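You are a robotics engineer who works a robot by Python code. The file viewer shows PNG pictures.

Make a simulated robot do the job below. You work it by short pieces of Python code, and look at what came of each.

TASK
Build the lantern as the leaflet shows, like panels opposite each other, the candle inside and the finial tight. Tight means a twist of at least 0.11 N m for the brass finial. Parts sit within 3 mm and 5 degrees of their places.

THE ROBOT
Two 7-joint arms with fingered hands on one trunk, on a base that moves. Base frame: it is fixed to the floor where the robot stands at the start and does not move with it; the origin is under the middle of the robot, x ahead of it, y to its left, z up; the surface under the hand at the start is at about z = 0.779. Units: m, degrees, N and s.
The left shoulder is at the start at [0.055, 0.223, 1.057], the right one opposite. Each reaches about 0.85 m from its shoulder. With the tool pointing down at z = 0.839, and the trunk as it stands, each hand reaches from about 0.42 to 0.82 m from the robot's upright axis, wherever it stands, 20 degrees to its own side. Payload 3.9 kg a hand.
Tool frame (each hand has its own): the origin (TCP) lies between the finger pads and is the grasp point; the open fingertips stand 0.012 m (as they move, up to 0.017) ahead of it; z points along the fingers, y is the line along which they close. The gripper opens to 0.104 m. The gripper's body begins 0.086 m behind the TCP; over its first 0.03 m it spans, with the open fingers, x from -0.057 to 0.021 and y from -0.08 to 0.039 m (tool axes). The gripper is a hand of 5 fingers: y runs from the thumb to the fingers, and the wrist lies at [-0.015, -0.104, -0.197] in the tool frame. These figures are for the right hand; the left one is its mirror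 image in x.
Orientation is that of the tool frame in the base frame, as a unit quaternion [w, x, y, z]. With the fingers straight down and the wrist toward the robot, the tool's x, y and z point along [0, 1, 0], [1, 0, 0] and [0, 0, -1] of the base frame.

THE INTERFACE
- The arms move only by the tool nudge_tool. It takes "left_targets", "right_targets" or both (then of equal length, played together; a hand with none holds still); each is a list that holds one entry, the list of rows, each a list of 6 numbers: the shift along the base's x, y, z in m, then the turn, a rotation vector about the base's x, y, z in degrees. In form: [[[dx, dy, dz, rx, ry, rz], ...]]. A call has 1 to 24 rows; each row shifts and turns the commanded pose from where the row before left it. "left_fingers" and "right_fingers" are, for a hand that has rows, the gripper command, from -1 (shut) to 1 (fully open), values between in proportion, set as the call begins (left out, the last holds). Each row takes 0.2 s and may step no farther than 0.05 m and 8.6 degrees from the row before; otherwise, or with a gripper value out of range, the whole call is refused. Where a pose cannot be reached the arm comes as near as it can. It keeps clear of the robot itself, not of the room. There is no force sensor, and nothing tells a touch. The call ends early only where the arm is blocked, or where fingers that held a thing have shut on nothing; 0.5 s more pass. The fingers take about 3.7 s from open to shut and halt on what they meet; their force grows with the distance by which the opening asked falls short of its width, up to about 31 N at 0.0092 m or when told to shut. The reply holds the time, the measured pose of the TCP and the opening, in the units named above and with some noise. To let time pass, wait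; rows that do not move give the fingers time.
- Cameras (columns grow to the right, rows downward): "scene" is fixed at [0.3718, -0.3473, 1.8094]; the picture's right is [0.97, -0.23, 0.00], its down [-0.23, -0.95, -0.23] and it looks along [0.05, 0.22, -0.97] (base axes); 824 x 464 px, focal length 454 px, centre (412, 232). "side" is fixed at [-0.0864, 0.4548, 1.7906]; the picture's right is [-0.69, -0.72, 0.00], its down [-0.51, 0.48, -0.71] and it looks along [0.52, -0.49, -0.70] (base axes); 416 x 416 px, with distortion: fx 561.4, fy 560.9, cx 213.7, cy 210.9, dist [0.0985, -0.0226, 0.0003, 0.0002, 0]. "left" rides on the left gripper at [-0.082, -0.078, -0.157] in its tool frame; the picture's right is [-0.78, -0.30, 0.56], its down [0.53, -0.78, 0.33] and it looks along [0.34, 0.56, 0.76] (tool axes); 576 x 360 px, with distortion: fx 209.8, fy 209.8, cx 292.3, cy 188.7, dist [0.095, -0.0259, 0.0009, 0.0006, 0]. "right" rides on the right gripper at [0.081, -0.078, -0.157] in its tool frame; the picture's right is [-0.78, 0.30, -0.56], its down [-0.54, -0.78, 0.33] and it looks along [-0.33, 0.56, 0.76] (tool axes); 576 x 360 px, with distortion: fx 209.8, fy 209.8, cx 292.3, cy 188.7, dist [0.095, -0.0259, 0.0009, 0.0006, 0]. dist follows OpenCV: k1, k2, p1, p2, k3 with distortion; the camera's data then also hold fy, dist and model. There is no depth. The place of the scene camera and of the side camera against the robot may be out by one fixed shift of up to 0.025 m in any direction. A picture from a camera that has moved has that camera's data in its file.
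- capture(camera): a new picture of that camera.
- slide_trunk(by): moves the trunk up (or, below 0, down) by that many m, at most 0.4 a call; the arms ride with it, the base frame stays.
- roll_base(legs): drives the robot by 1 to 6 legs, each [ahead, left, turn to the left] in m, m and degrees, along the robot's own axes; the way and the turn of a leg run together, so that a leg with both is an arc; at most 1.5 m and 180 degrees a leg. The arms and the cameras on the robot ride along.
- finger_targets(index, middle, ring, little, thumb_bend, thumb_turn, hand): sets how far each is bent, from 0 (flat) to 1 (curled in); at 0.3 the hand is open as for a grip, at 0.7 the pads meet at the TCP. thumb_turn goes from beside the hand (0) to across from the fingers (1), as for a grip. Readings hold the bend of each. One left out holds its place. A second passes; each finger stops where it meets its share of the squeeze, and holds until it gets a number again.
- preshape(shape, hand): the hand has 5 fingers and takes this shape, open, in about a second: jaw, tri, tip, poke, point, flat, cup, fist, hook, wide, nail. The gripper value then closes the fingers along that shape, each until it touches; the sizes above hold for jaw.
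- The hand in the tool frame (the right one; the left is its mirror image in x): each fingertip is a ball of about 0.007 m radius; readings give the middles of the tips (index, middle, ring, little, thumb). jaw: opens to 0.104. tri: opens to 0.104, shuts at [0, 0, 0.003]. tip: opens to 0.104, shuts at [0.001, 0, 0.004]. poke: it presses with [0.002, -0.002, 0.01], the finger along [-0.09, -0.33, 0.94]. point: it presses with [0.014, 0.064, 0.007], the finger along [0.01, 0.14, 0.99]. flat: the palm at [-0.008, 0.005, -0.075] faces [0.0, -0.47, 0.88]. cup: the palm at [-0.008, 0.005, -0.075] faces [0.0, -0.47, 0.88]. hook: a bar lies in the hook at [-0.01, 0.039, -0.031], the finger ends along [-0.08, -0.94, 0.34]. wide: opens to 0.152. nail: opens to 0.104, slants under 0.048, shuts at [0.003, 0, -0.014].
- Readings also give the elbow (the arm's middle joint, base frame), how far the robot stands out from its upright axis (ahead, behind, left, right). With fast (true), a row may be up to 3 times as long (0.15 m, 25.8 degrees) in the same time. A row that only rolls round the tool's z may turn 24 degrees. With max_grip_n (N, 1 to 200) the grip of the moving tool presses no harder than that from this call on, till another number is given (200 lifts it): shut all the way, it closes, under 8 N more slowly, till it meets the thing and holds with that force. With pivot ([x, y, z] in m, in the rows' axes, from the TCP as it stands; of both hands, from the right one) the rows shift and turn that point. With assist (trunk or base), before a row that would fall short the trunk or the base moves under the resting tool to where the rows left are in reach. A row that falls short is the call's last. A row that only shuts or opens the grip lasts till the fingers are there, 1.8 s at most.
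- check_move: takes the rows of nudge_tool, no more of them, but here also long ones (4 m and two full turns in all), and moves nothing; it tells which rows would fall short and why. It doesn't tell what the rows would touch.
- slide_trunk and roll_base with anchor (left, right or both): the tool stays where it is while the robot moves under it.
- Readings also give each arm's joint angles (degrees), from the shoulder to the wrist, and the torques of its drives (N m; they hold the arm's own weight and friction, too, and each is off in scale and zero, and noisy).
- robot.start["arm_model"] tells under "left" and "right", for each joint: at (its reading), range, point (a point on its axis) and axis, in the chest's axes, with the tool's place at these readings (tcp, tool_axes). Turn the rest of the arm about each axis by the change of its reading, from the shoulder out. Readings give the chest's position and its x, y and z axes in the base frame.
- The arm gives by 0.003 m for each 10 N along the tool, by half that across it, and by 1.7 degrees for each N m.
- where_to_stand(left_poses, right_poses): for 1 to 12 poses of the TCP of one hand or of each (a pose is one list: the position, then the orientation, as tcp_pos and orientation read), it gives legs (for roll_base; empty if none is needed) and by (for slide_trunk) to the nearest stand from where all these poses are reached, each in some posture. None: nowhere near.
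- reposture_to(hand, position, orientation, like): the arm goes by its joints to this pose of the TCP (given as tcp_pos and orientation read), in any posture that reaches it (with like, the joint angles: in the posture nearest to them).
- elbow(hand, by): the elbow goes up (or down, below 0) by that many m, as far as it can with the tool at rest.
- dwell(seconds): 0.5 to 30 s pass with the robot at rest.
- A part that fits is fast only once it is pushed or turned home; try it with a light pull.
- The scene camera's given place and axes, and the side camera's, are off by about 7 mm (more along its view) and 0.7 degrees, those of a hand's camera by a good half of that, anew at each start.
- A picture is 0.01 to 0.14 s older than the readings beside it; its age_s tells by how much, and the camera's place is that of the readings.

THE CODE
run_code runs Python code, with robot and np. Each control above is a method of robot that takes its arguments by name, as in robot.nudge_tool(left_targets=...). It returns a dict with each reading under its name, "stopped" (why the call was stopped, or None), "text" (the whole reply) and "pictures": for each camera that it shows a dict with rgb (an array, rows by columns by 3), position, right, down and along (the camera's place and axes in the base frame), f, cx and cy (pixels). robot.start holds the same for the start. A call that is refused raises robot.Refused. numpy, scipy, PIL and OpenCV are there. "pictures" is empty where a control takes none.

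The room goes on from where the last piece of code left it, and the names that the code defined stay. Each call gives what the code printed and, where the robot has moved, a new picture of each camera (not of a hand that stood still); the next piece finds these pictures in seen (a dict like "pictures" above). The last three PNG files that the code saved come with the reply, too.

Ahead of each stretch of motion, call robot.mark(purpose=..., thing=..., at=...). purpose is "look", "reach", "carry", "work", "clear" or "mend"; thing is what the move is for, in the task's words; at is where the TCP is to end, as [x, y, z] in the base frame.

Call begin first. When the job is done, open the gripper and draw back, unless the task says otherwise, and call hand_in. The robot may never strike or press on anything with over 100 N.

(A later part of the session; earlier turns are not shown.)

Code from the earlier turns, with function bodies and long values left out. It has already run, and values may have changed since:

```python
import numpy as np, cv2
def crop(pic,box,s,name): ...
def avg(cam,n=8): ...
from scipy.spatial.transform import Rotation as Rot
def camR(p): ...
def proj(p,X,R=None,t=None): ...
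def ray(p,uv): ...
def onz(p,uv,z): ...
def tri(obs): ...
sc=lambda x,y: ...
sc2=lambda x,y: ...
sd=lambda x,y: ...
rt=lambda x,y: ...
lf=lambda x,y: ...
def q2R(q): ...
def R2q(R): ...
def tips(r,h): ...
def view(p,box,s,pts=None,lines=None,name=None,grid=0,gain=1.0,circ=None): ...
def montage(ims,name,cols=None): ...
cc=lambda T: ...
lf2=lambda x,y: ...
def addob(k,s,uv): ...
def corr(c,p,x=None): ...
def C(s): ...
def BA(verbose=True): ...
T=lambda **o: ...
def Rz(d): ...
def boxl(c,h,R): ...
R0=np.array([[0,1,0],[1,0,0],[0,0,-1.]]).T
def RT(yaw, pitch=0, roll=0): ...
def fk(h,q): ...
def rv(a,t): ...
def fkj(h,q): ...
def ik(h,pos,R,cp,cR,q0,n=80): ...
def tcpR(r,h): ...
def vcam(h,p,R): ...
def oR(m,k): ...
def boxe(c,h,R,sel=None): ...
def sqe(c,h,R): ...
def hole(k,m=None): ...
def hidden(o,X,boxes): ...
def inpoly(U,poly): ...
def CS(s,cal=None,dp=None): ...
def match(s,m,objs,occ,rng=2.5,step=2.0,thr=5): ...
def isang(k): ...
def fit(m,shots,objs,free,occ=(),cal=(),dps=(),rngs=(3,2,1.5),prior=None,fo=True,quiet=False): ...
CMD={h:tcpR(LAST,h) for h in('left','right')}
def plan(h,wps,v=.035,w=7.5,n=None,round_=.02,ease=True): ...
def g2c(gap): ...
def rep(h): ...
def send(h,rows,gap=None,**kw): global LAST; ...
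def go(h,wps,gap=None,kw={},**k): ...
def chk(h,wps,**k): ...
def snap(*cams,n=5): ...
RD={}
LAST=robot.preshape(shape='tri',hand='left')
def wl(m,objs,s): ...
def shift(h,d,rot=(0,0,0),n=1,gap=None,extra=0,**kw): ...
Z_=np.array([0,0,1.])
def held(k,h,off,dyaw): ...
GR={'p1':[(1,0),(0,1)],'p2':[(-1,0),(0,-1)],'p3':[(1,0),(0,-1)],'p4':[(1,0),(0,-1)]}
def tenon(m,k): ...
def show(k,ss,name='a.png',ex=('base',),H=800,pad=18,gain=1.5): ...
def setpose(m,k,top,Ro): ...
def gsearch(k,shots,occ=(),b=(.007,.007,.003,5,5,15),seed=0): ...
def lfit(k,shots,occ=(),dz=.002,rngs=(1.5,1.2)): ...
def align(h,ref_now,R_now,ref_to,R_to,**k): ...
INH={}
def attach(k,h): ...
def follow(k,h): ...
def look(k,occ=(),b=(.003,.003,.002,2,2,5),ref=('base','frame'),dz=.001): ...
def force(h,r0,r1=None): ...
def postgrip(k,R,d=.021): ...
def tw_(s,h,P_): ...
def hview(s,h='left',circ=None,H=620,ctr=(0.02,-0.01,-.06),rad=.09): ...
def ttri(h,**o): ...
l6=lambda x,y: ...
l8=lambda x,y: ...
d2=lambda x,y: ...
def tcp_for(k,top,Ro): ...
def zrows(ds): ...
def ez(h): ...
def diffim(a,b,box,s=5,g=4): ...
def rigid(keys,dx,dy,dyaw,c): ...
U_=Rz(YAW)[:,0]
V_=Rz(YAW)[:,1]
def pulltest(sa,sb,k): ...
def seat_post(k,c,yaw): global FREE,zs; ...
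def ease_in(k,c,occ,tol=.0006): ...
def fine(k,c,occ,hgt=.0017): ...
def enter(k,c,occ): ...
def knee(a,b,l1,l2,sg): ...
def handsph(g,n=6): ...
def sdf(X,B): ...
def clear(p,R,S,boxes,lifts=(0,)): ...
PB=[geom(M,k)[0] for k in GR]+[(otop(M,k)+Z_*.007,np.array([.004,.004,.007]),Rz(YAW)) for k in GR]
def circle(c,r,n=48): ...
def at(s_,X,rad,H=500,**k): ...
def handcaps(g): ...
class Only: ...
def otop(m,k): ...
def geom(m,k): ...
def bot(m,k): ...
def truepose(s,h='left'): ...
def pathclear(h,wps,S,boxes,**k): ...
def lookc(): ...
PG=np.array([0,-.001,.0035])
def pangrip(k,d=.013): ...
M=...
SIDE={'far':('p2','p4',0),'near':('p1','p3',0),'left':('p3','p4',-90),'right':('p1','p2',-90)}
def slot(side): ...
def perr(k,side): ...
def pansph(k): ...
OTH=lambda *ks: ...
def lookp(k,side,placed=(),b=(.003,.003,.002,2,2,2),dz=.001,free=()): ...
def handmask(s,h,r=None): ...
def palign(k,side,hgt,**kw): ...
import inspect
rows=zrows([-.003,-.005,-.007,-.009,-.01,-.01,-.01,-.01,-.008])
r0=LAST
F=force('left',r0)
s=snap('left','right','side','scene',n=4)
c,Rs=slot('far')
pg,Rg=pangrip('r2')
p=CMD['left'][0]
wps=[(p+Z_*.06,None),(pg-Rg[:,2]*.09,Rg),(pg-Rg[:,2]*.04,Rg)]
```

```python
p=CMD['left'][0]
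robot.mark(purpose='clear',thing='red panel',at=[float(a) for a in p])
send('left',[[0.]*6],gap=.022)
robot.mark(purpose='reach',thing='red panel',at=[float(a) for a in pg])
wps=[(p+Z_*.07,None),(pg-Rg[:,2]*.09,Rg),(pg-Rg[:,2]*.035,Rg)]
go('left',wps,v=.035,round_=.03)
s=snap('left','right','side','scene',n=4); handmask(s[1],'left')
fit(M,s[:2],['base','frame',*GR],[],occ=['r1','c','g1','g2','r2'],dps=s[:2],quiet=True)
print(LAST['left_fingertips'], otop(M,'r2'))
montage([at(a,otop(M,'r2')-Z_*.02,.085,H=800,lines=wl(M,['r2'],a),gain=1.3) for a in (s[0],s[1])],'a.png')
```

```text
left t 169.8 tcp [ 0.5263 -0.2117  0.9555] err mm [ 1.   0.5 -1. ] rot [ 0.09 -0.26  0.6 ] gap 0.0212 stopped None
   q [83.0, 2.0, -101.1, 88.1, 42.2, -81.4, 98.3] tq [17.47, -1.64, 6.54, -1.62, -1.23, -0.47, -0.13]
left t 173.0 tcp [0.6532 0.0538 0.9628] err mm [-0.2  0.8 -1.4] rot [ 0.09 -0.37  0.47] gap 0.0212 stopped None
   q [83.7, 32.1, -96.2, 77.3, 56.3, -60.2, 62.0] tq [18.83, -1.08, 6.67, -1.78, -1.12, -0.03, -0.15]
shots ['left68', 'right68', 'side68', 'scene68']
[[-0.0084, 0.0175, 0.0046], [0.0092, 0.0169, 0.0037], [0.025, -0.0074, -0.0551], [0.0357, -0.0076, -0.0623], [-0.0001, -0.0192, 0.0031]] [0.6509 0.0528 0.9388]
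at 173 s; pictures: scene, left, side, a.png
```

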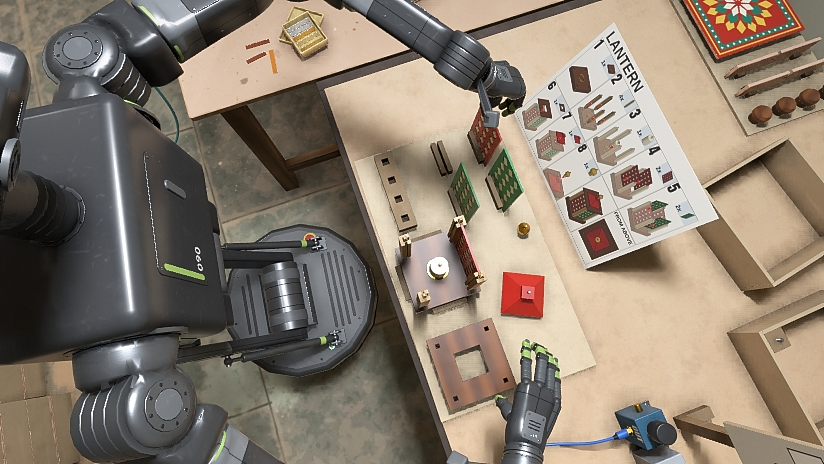

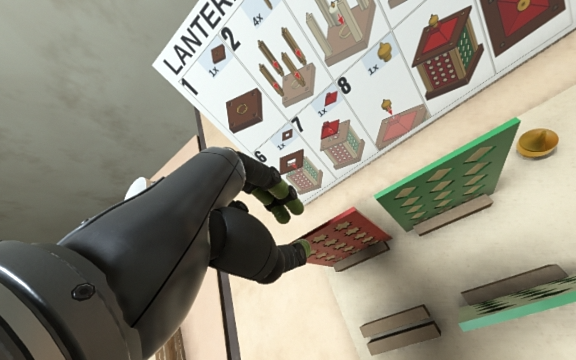

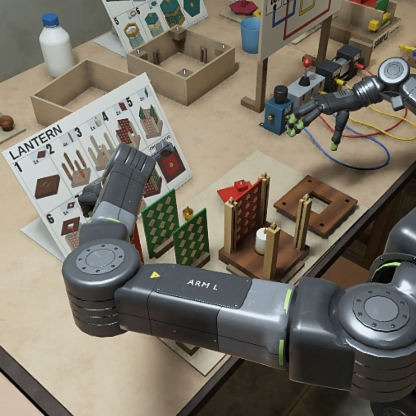

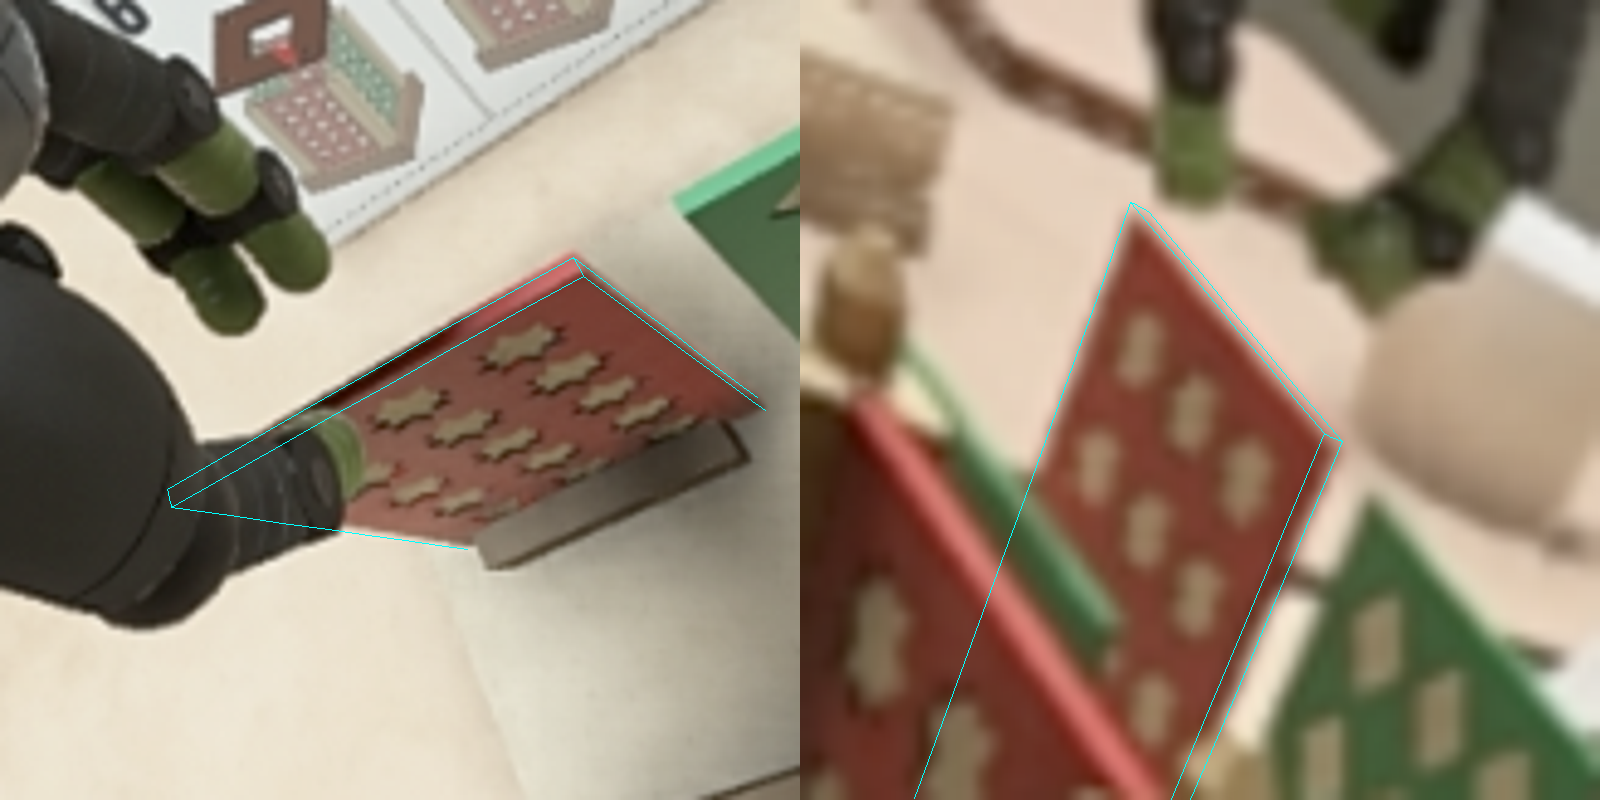

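```python
print(INH['r1'][0],np.degrees(Rot.from_matrix(INH['r1'][1]@R0).as_rotvec()))
go('left',[(pg+Z_*.001,Rg)],v=.012)
send('left',[[0.]*6],gap=0,max_grip_n=15)
k='r2'
s=snap('left','right',n=4); handmask(s[1],'left')
montage([at(a,otop(M,k)-Z_*.02,.085,H=800,lines=wl(M,[k],a),gain=1.3) for a in s],'a.png')
INH[k]=INH['r1']; M[k+'bot']=1
c,Rs=slot('near'); pt,Rt=tcp_for(k,c+Z_*(M['panh']+.02),Rs); print(pt,np.degrees(Rot.from_matrix(Rt@R0.T).as_rotvec()))
p=CMD['left'][0]
wps=[(p-Rg[:,2]*.05,None),(np.r_[p[:2]+[-.01,0],pt[2]-.03],Rt),(np.r_[(p[:2]+pt[:2])/2,pt[2]+.03],Rt),(pt+Z_*.025,Rt),(pt,Rt)]
pathclear('left',wps,pansph(k),PB+OTH('r1','g1','g2'),v=.03,round_=.03); r=chk('left',wps,v=.03,round_=.03)
```

```text
[ 0.0037  0.0008 -0.0093] [ 3.0584 -0.1777 -1.185 ]
left t 174.4 tcp [0.6529 0.0531 0.9303] err mm [1.6 0.3 0.1] rot [ 0.1  -0.53  0.4 ] gap 0.0212 stopped None
   q [81.5, 31.3, -98.6, 75.9, 54.2, -56.8, 64.4] tq [18.57, -1.22, 6.7, -1.95, -0.93, -0.02, -0.2]
left t 176.2 tcp [0.6527 0.0528 0.9301] err mm [ 1.4 -0.  -0.1] rot [ 0.18 -0.44  0.39] gap 0.0001 stopped None
   q [81.5, 31.3, -98.6, 76.0, 54.2, -56.8, 64.4] tq [19.19, -0.27, 6.5, -1.96, -1.03, -0.05, -0.19]
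shots ['left69', 'right69']
[ 0.4146 -0.222   1.1275] [ 0.3096 -3.0483  3.7616]
clearance mm [21, 21, 21, 22, 22, 23, 29, 44, 56, 54, 60, 54, 38, 34, 38, 51, 53, 38, 28, 15, 6]
21 every row is in reach
left fingertips at the last pose, as now bent (base frame): [[0.422, -0.229, 1.123], [0.421, -0.212, 1.123], [0.403, -0.198, 1.187], [0.4, -0.187, 1.193], [0.408, -0.222, 1.123]]
at 176 s; pictures: scene, left, side, a.png
```

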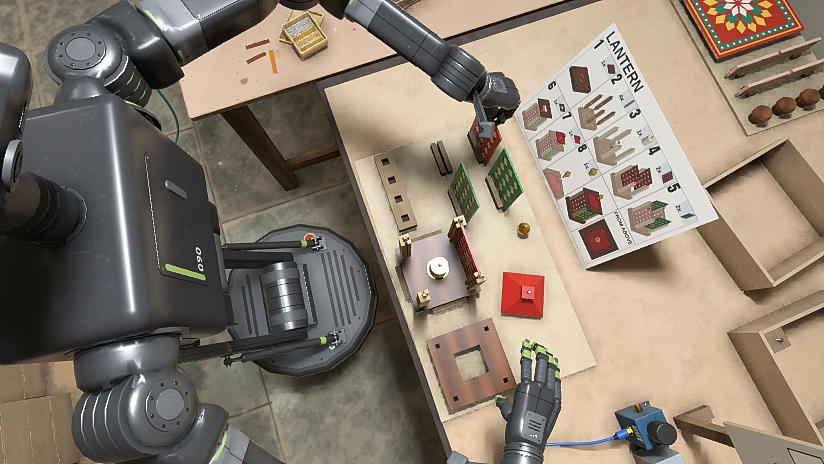

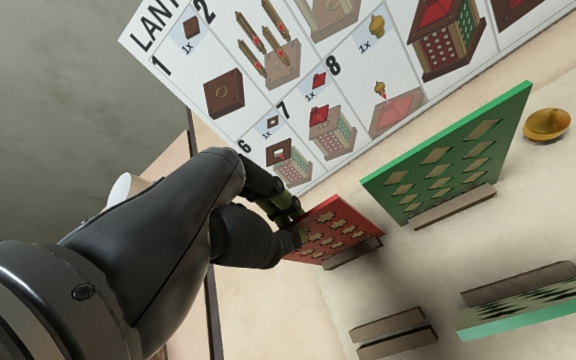

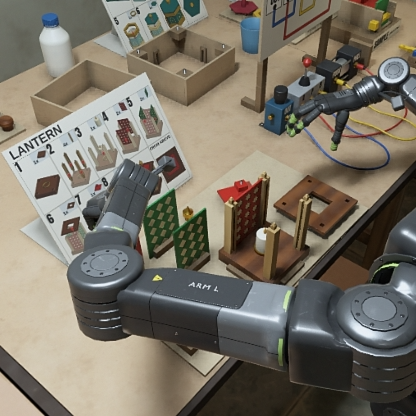

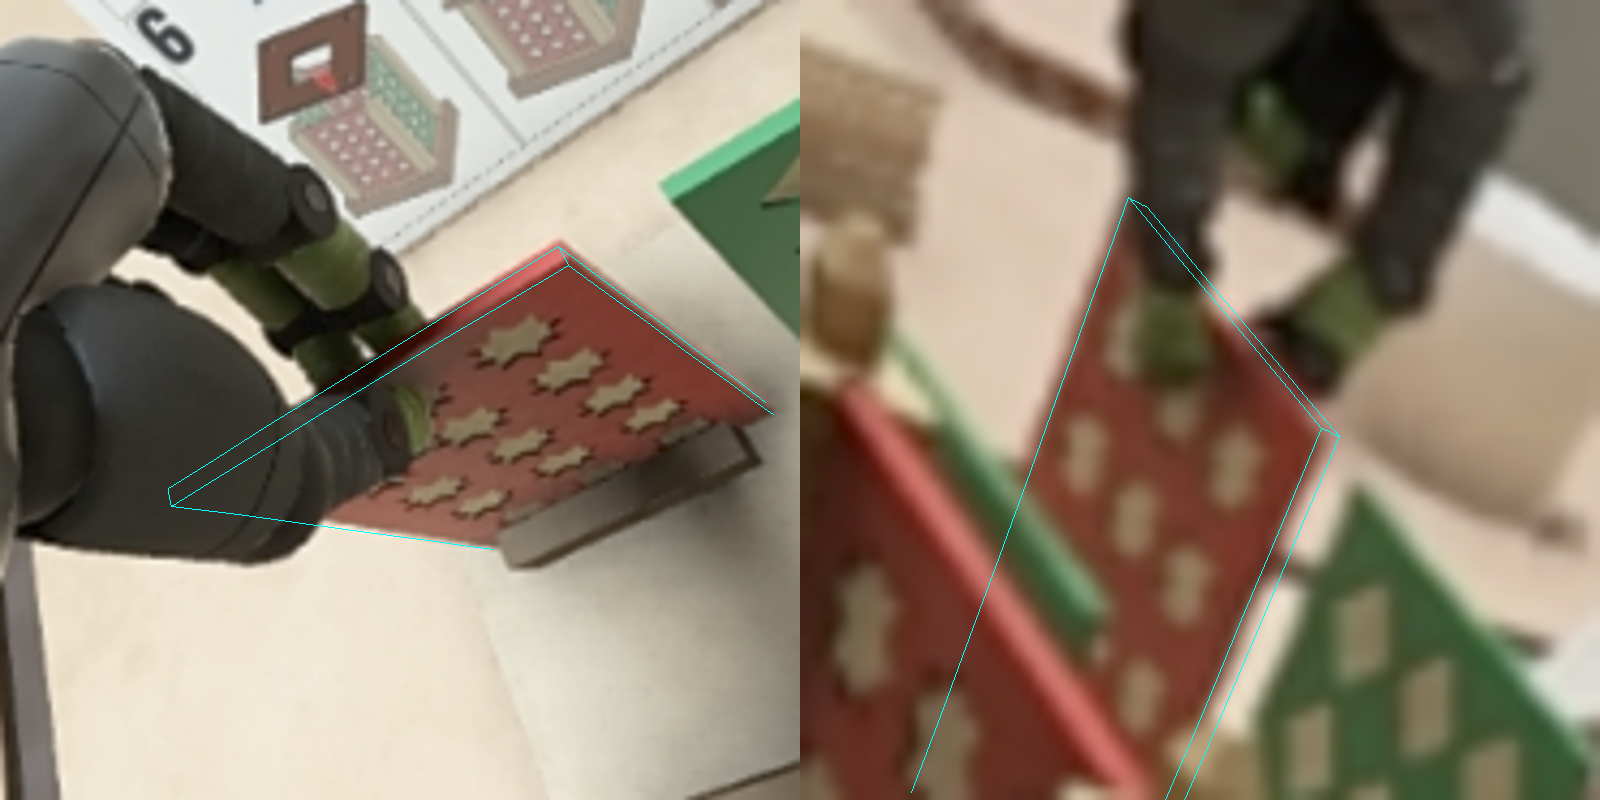

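```python
INH[k]=(np.array([.0015,.0005,-.0088]),INH['r1'][1])
pt,Rt=tcp_for(k,c+Z_*(M['panh']+.021),Rs)
wps=[(p-Rg[:,2]*.05,None),(np.r_[p[:2]+[-.01,0],pt[2]-.03],Rt),(np.r_[(p[:2]+pt[:2])/2,pt[2]+.03],Rt),(pt+Z_*.025,Rt),(pt,Rt)]
r=chk('left',wps+[(pt-Z_*.172,Rt)],v=.04,round_=.01)
print([j['range'] for j in robot.start['arm_model']['left']['joints']] if 'joints' in robot.start['arm_model']['left'] else robot.start['arm_model']['left'])
```

```text
21 every row is in reach
left fingertips at the last pose, as now bent (base frame): [[0.422, -0.227, 0.952], [0.421, -0.21, 0.952], [0.403, -0.196, 1.016], [0.401, -0.185, 1.022], [0.408, -0.22, 0.952]]
{'at': [102.62, 5.39, -33.33, 68.94, 33.7, -115.24, 31.87], 'range': [[-66.0, 170.0], [-23.0, 147.0], [-147.0, 147.0], [2.0, 144.0], [-164.0, 164.0], [-115.0, 115.0], [-172.0, 172.0]], 'point': [[0.0384, 0.1553, 0.0002], [0.0384, 0.2248, 0.0001], [0.1338, 0.234, 0.0216], [0.3539, 0.2447, 0.0883], [0.3947, 0.2044, 0.1688], [0.4408, 0.1066, 0.3437], [0.4805, 0.1065, 0.3056]], 'axis': [[-0.0003, -1.0, 0.0016], [-0.2199, 0.0017, 0.9755], [-0.9712, -0.094, -0.2188], [0.1972, -0.8327, -0.5174], [-0.2244, 0.4754, -0.8507], [-0.3655, -0.8503, -0.3788], [-0.7215, 0.0016, 0.6924]], 'slides': [False, False, False, False, False, False, False], 'tcp': [0.5754, 0.0912, 0.1657], 'tool_axes': [[-0.0002, 1.0, -0.0026], [0.9872, 0.0006, 0.1595], [0.1595, -0.0025, -0.9872]]}
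at 176 s; pictures: scene, side
```

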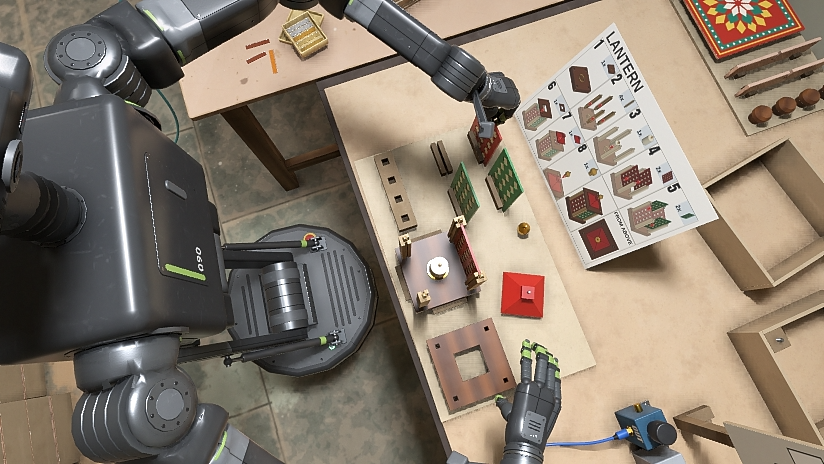

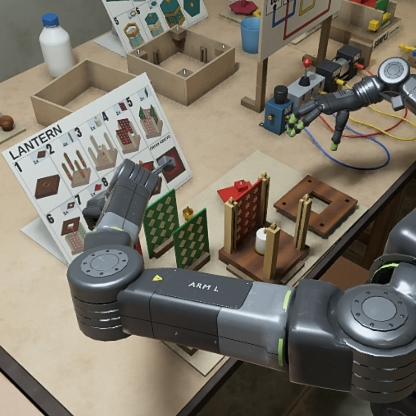

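```python
robot.mark(purpose='carry',thing='red panel',at=[float(c[0]),float(c[1]),0.958])
go('left',wps,v=.03,round_=.03)
e=lookp('r2','near',['r1'],b=(.004,.004,.003,4,4,4),dz=.003)
```

```text
left t 180.9 tcp [ 0.4156 -0.2194  1.1272] err mm [ 0.9  0.3 -1.8] rot [ 0.33 -0.19  0.63] gap 0.0001 stopped None
   q [107.6, 0.0, -92.2, 107.5, 68.5, -97.7, 110.2] tq [15.72, 0.72, 6.12, -3.49, -1.24, -0.64, -0.13]
shots ['left70', 'right70']
gs [-0.7 -1.8  0.6  0.3 -0.8 -0.8] -1470 -1124
{'left70': (107, 0.15), 'right70': (103, 0.22)}
r2x 414.9±0.3; r2y -219.5±0.2; r2yaw 4.91±0.09; r2a 0.25±0.22; r2b -0.94±0.10; r2dz 197.5±0.3
slot err (across, along, up) mm [ 2.6 -0.6 19.8] ends across [np.float64(2.6), np.float64(2.7)] ends up [np.float64(19.6), np.float64(20.0)] tilt [ 0.25 -0.95 -0.04]
at 181 s; pictures: scene, left, side, a.png
```

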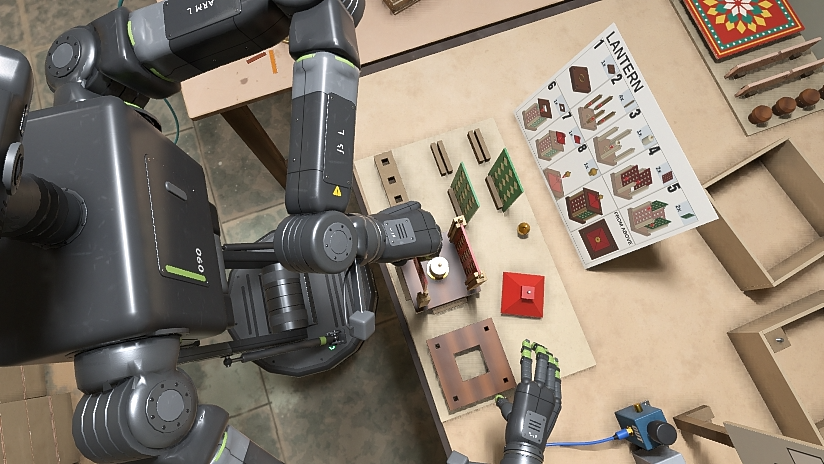

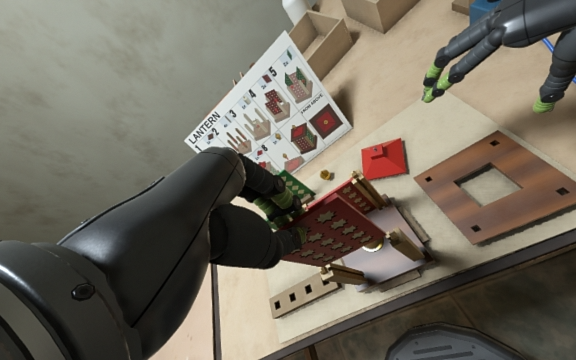

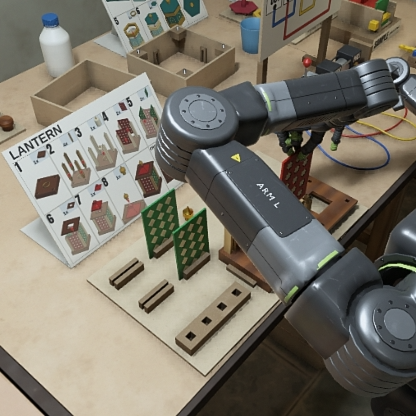

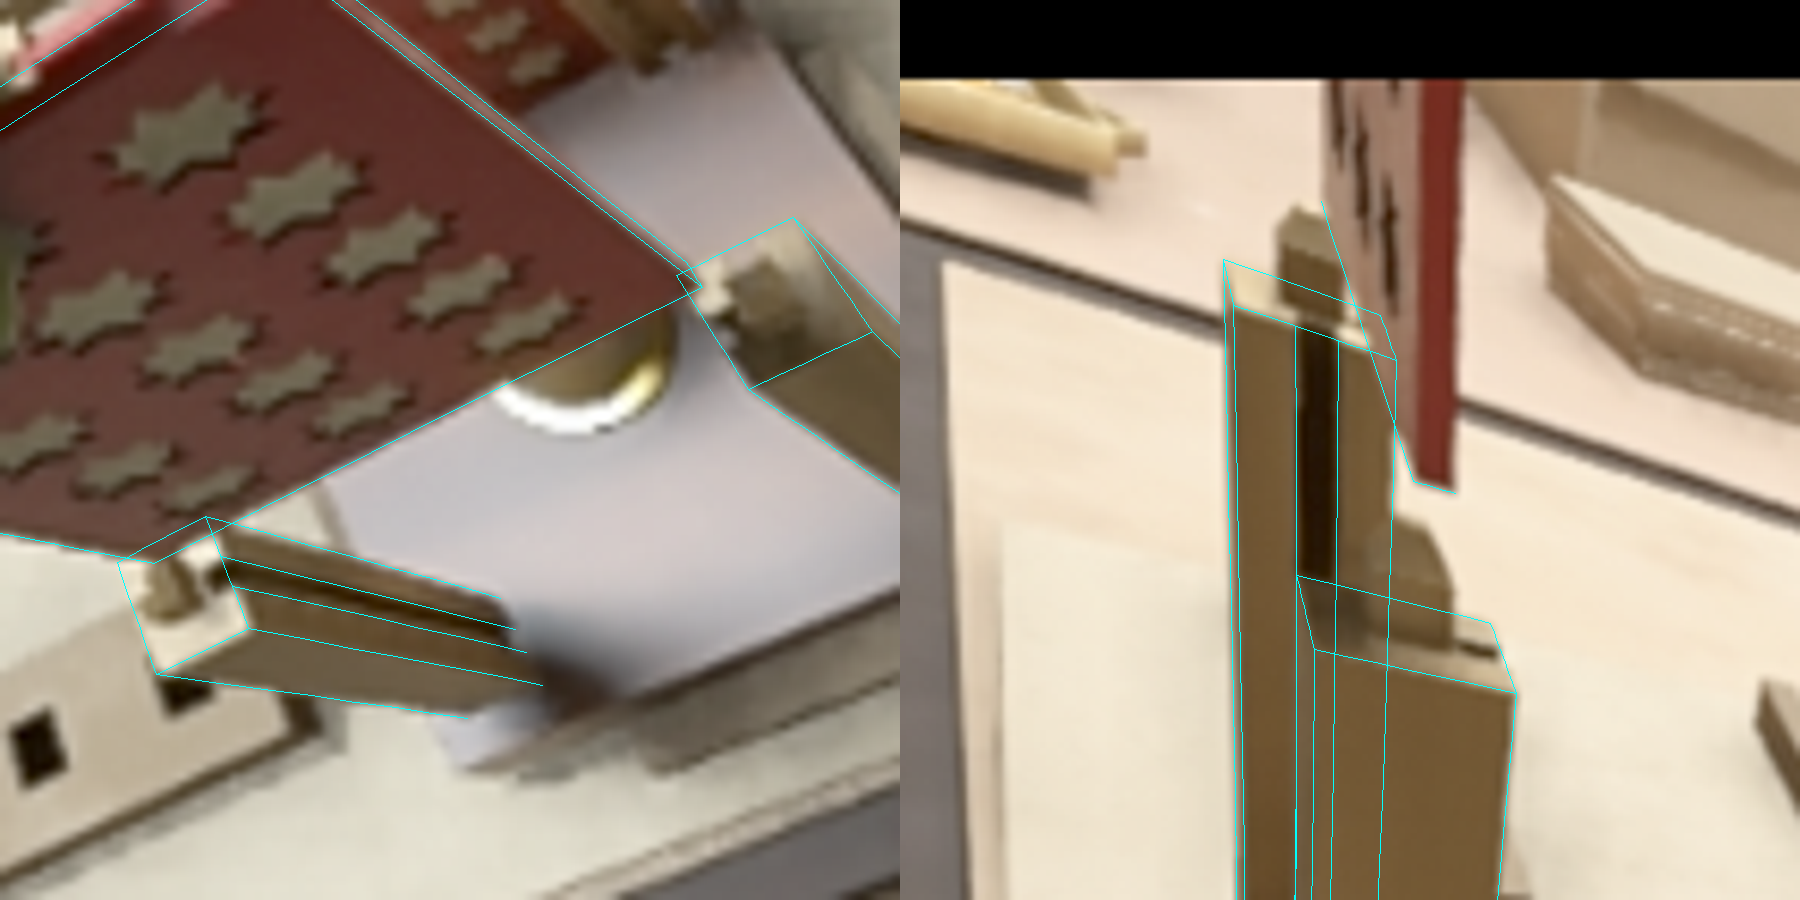

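```python
palign('r2','near',.004)
e=lookp('r2','near',['r1'])
```

```text
left t 182.3 tcp [ 0.4138 -0.2172  1.1123] err mm [-0.4  1.3 -0.9] rot [ 0.24 -0.71  0.5 ] gap 0.0001 stopped None
   q [105.9, 0.3, -93.4, 108.5, 67.0, -96.9, 111.3] tq [14.87, 0.59, 6.18, -3.05, -1.32, -0.75, -0.15]
shots ['left71', 'right71']
gs [ 1.3 -1.  -0.8  0.4 -0.6 -0.1] -1539 -877
{'left71': (108, 0.12), 'right71': (124, 0.18)}
r2x 414.6±0.3; r2y -218.0±0.2; r2yaw 4.86±0.09; r2a 0.08±0.22; r2b -1.02±0.10; r2dz 181.3±0.4
slot err (across, along, up) mm [2.6 0.4 3.6] ends across [np.float64(2.6), np.float64(2.7)] ends up [np.float64(3.6), np.float64(3.7)] tilt [ 0.08 -1.02 -0.09]
at 182 s; pictures: scene, left, side, a.png
```

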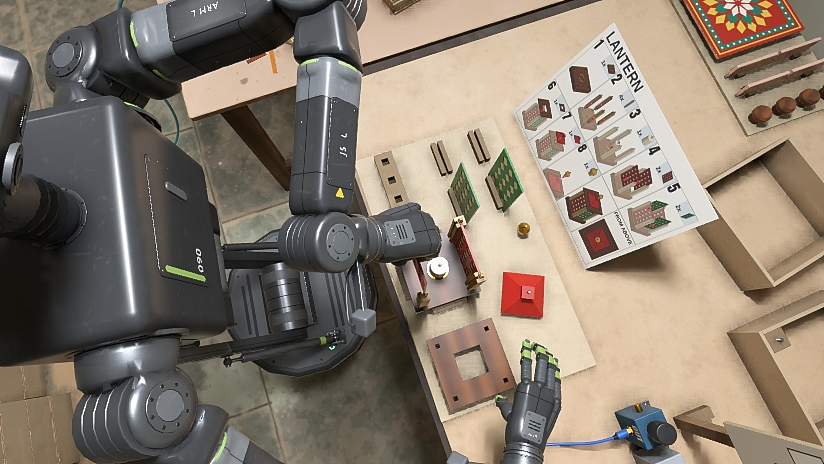

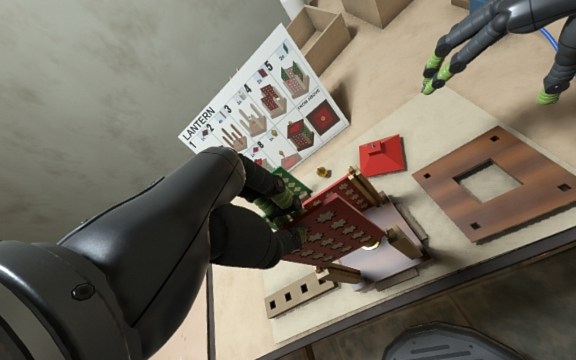

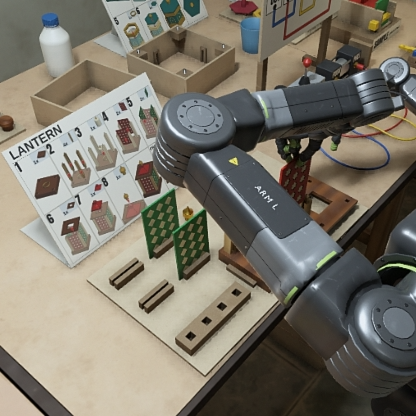

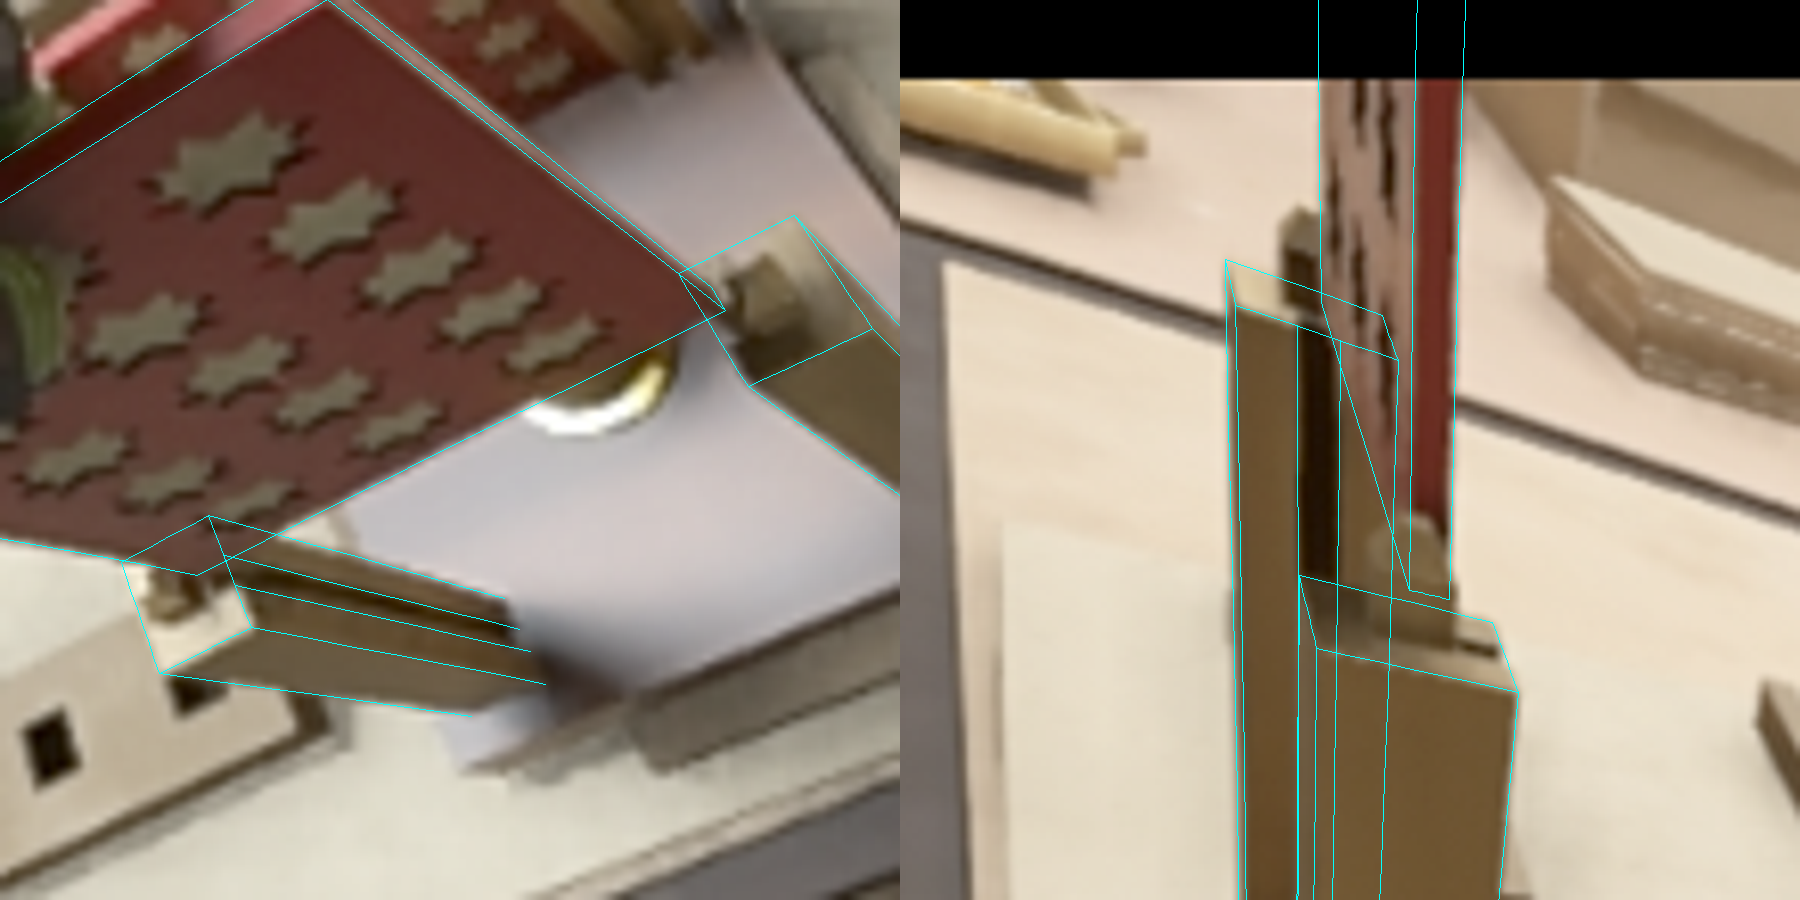

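```python
palign('r2','near',.0025)
e=lookp('r2','near',['r1'])
```

```text
left t 183.3 tcp [ 0.4144 -0.2184  1.111 ] err mm [ 0.3  0.4 -1.1] rot [ 0.29 -0.34  0.41] gap 0.0001 stopped None
   q [105.5, 0.5, -93.1, 107.6, 67.7, -96.5, 110.4] tq [15.02, 0.53, 6.35, -3.71, -1.32, -0.61, -0.19]
shots ['left72', 'right72']
gs [-0.6  0.6  0.5 -0.  -0.1 -0. ] -1574 -1394
{'left72': (110, 0.15), 'right72': (124, 0.21)}
r2x 414.9±0.2; r2y -218.5±0.2; r2yaw 4.95±0.08; r2a 0.13±0.23; r2b 0.35±0.09; r2dz 180.2±0.3
slot err (across, along, up) mm [-0.6  0.1  2.4] ends across [np.float64(-0.6), np.float64(-0.6)] ends up [np.float64(2.3), np.float64(2.5)] tilt [ 0.13  0.35 -0.  ]
at 183 s; pictures: scene, side, a.png
```

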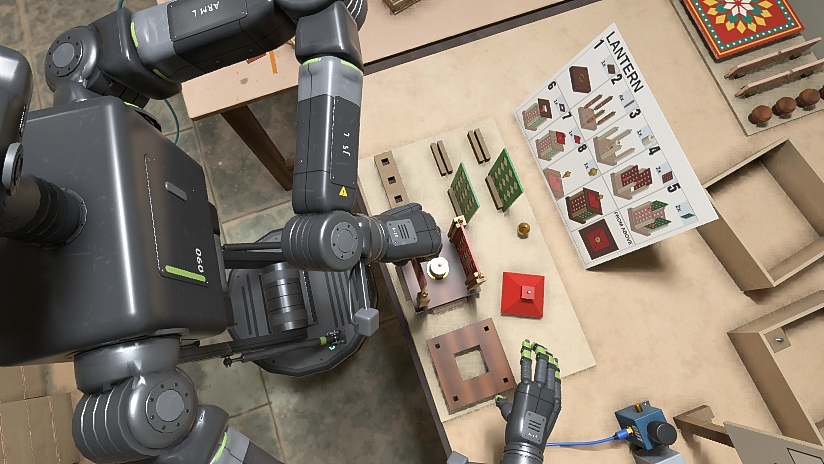

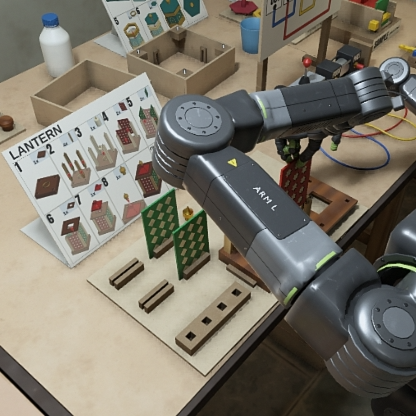

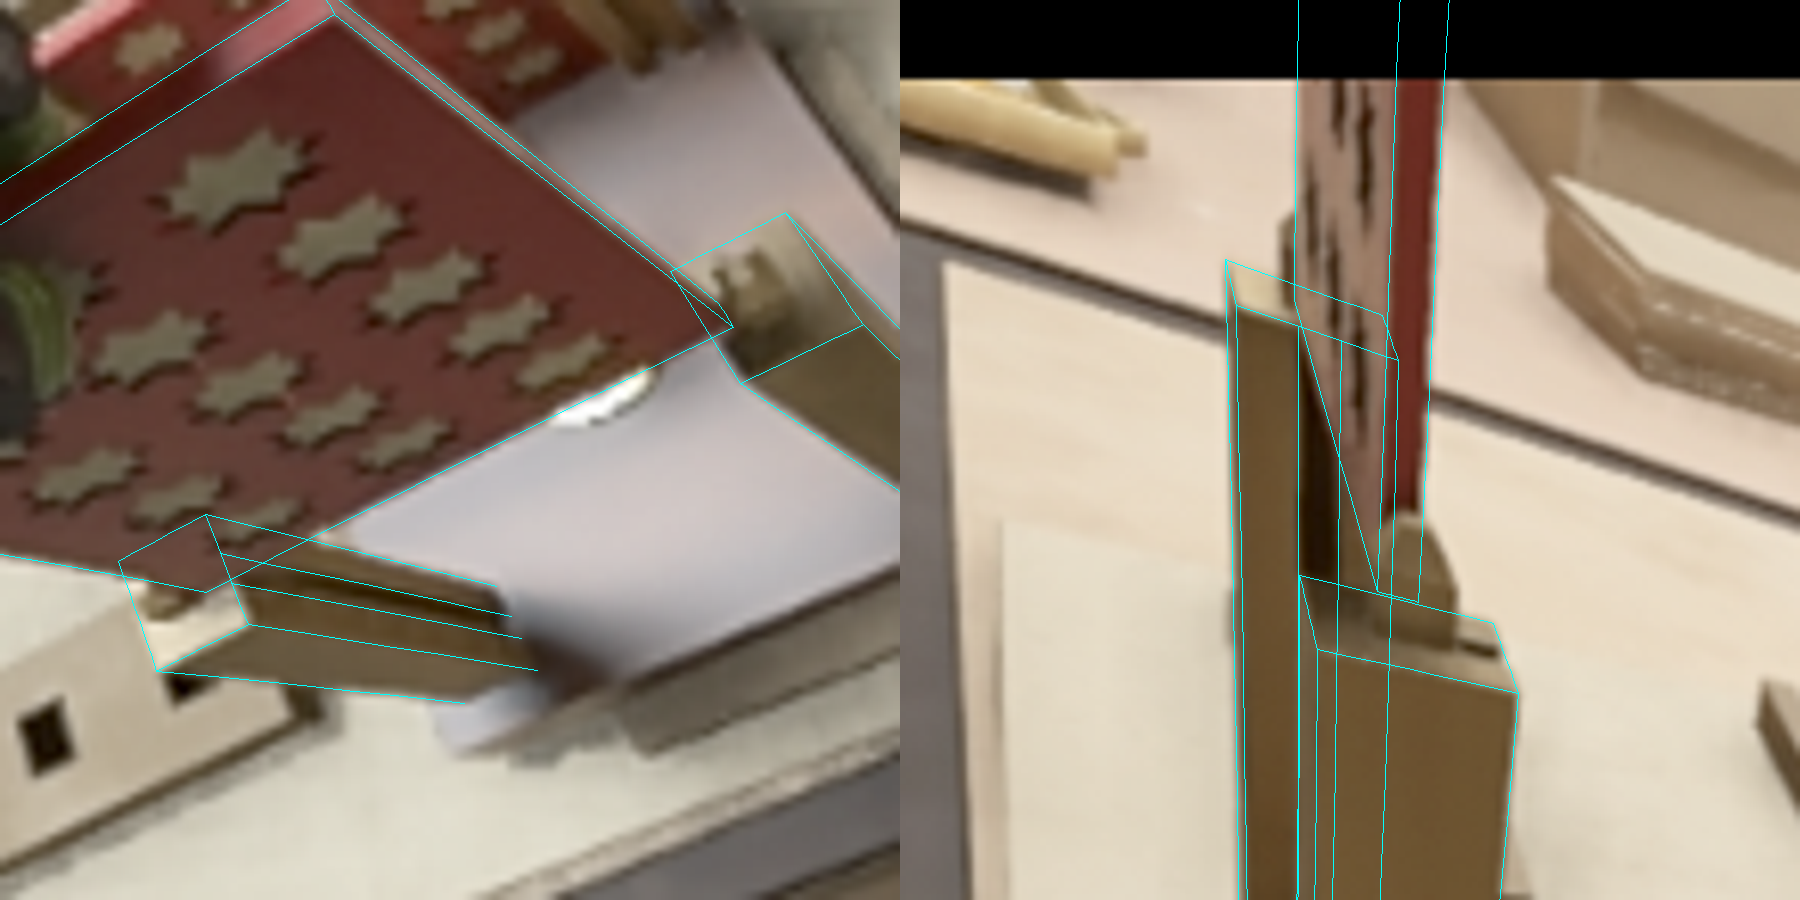

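```python
r0=LAST
d=U_*.0002
send('left',[[float(d[0]),float(d[1]),-.0015,0,0,0]]+zrows([-.0015,-.002,-.002]))
print(ez('left')); force('left',r0)
e=lookp('r2','near',['r1'])
```

```text
left t 184.4 tcp [ 0.4148 -0.2181  1.1034] err mm [ 0.5  0.6 -1.7] rot [ 0.3  -0.5   0.41] gap 0.0001 stopped None
   q [104.8, 0.4, -93.8, 107.9, 66.8, -96.2, 110.9] tq [15.5, 0.22, 6.23, -3.36, -1.3, -0.64, -0.15]
-0.0017464355686986899
   ext F [ 1.1 -0.3  0.1] T [ 0.05  0.21 -0.03]
shots ['left73', 'right73']
gs [-0.2 -0.5  1.7  0.3  0.2  1.3] -1523 -1235
{'left73': (98, 0.12), 'right73': (120, 0.21)}
r2x 415.4±0.2; r2y -218.5±0.2; r2yaw 6.18±0.08; r2a 0.43±0.26; r2b 0.44±0.10; r2dz 173.6±0.3
slot err (across, along, up) mm [-0.4  0.8 -4.1] ends across [np.float64(0.6), np.float64(-1.4)] ends up [np.float64(-4.4), np.float64(-3.7)] tilt [0.43 0.45 1.24]
at 184 s; pictures: scene, left, side, a.png
```

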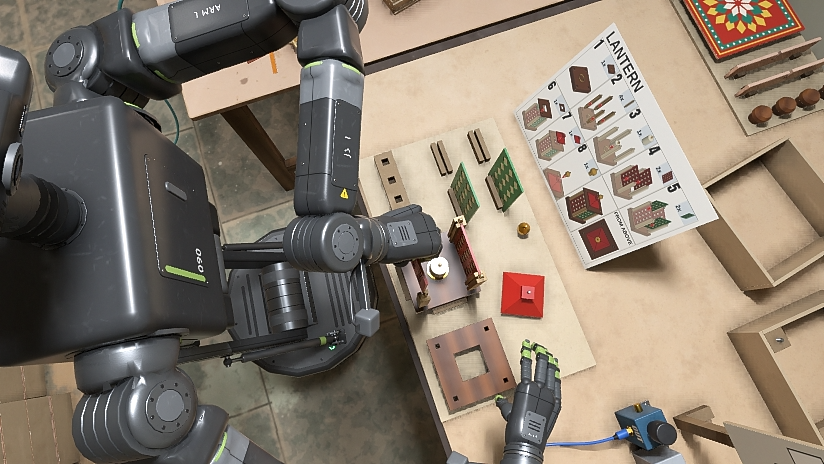

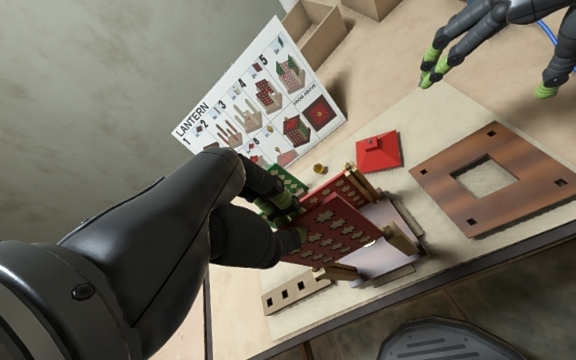

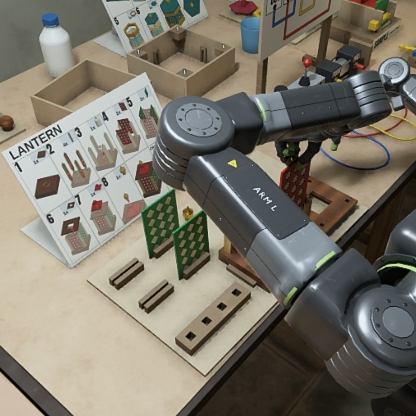

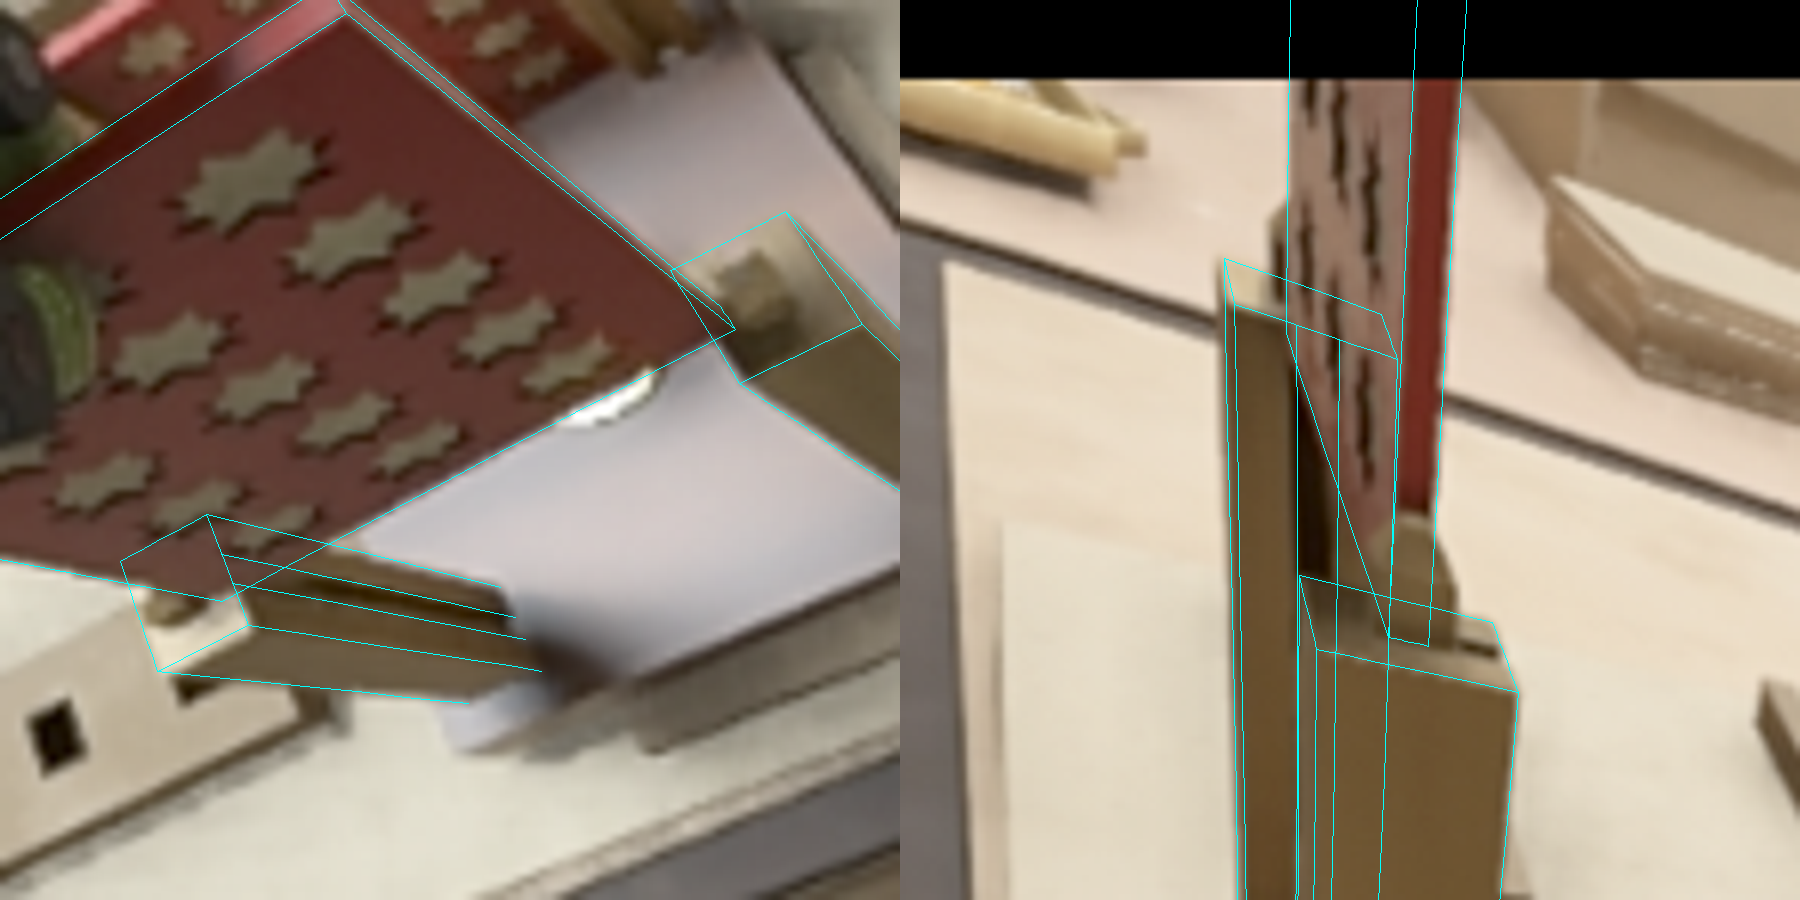

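```python
t3=otop(M,'p3')-V_*.008; t1=otop(M,'p1')+V_*.008
montage([at(a,t3,.022,H=600,gain=1.8) for a in ('right70','right72','right73')],'a.png')
montage([at(a,t,.022,H=450,gain=2) for t in (t3,t1) for a in ('left72','left73')],'b.png')
print(RD['left72']['left_fingertips'],RD['left73']['left_fingertips'],sep='\n')
```

```text
Traceback (most recent call last):
  File "code93", line 4, in <module>
    print(RD['left72']['left_fingertips'],RD['left73']['left_fingertips'],sep='\n')
          ~~^^^^^^^^^^
KeyError: 'left72'
at 184 s; pictures: a.png, b.png
```

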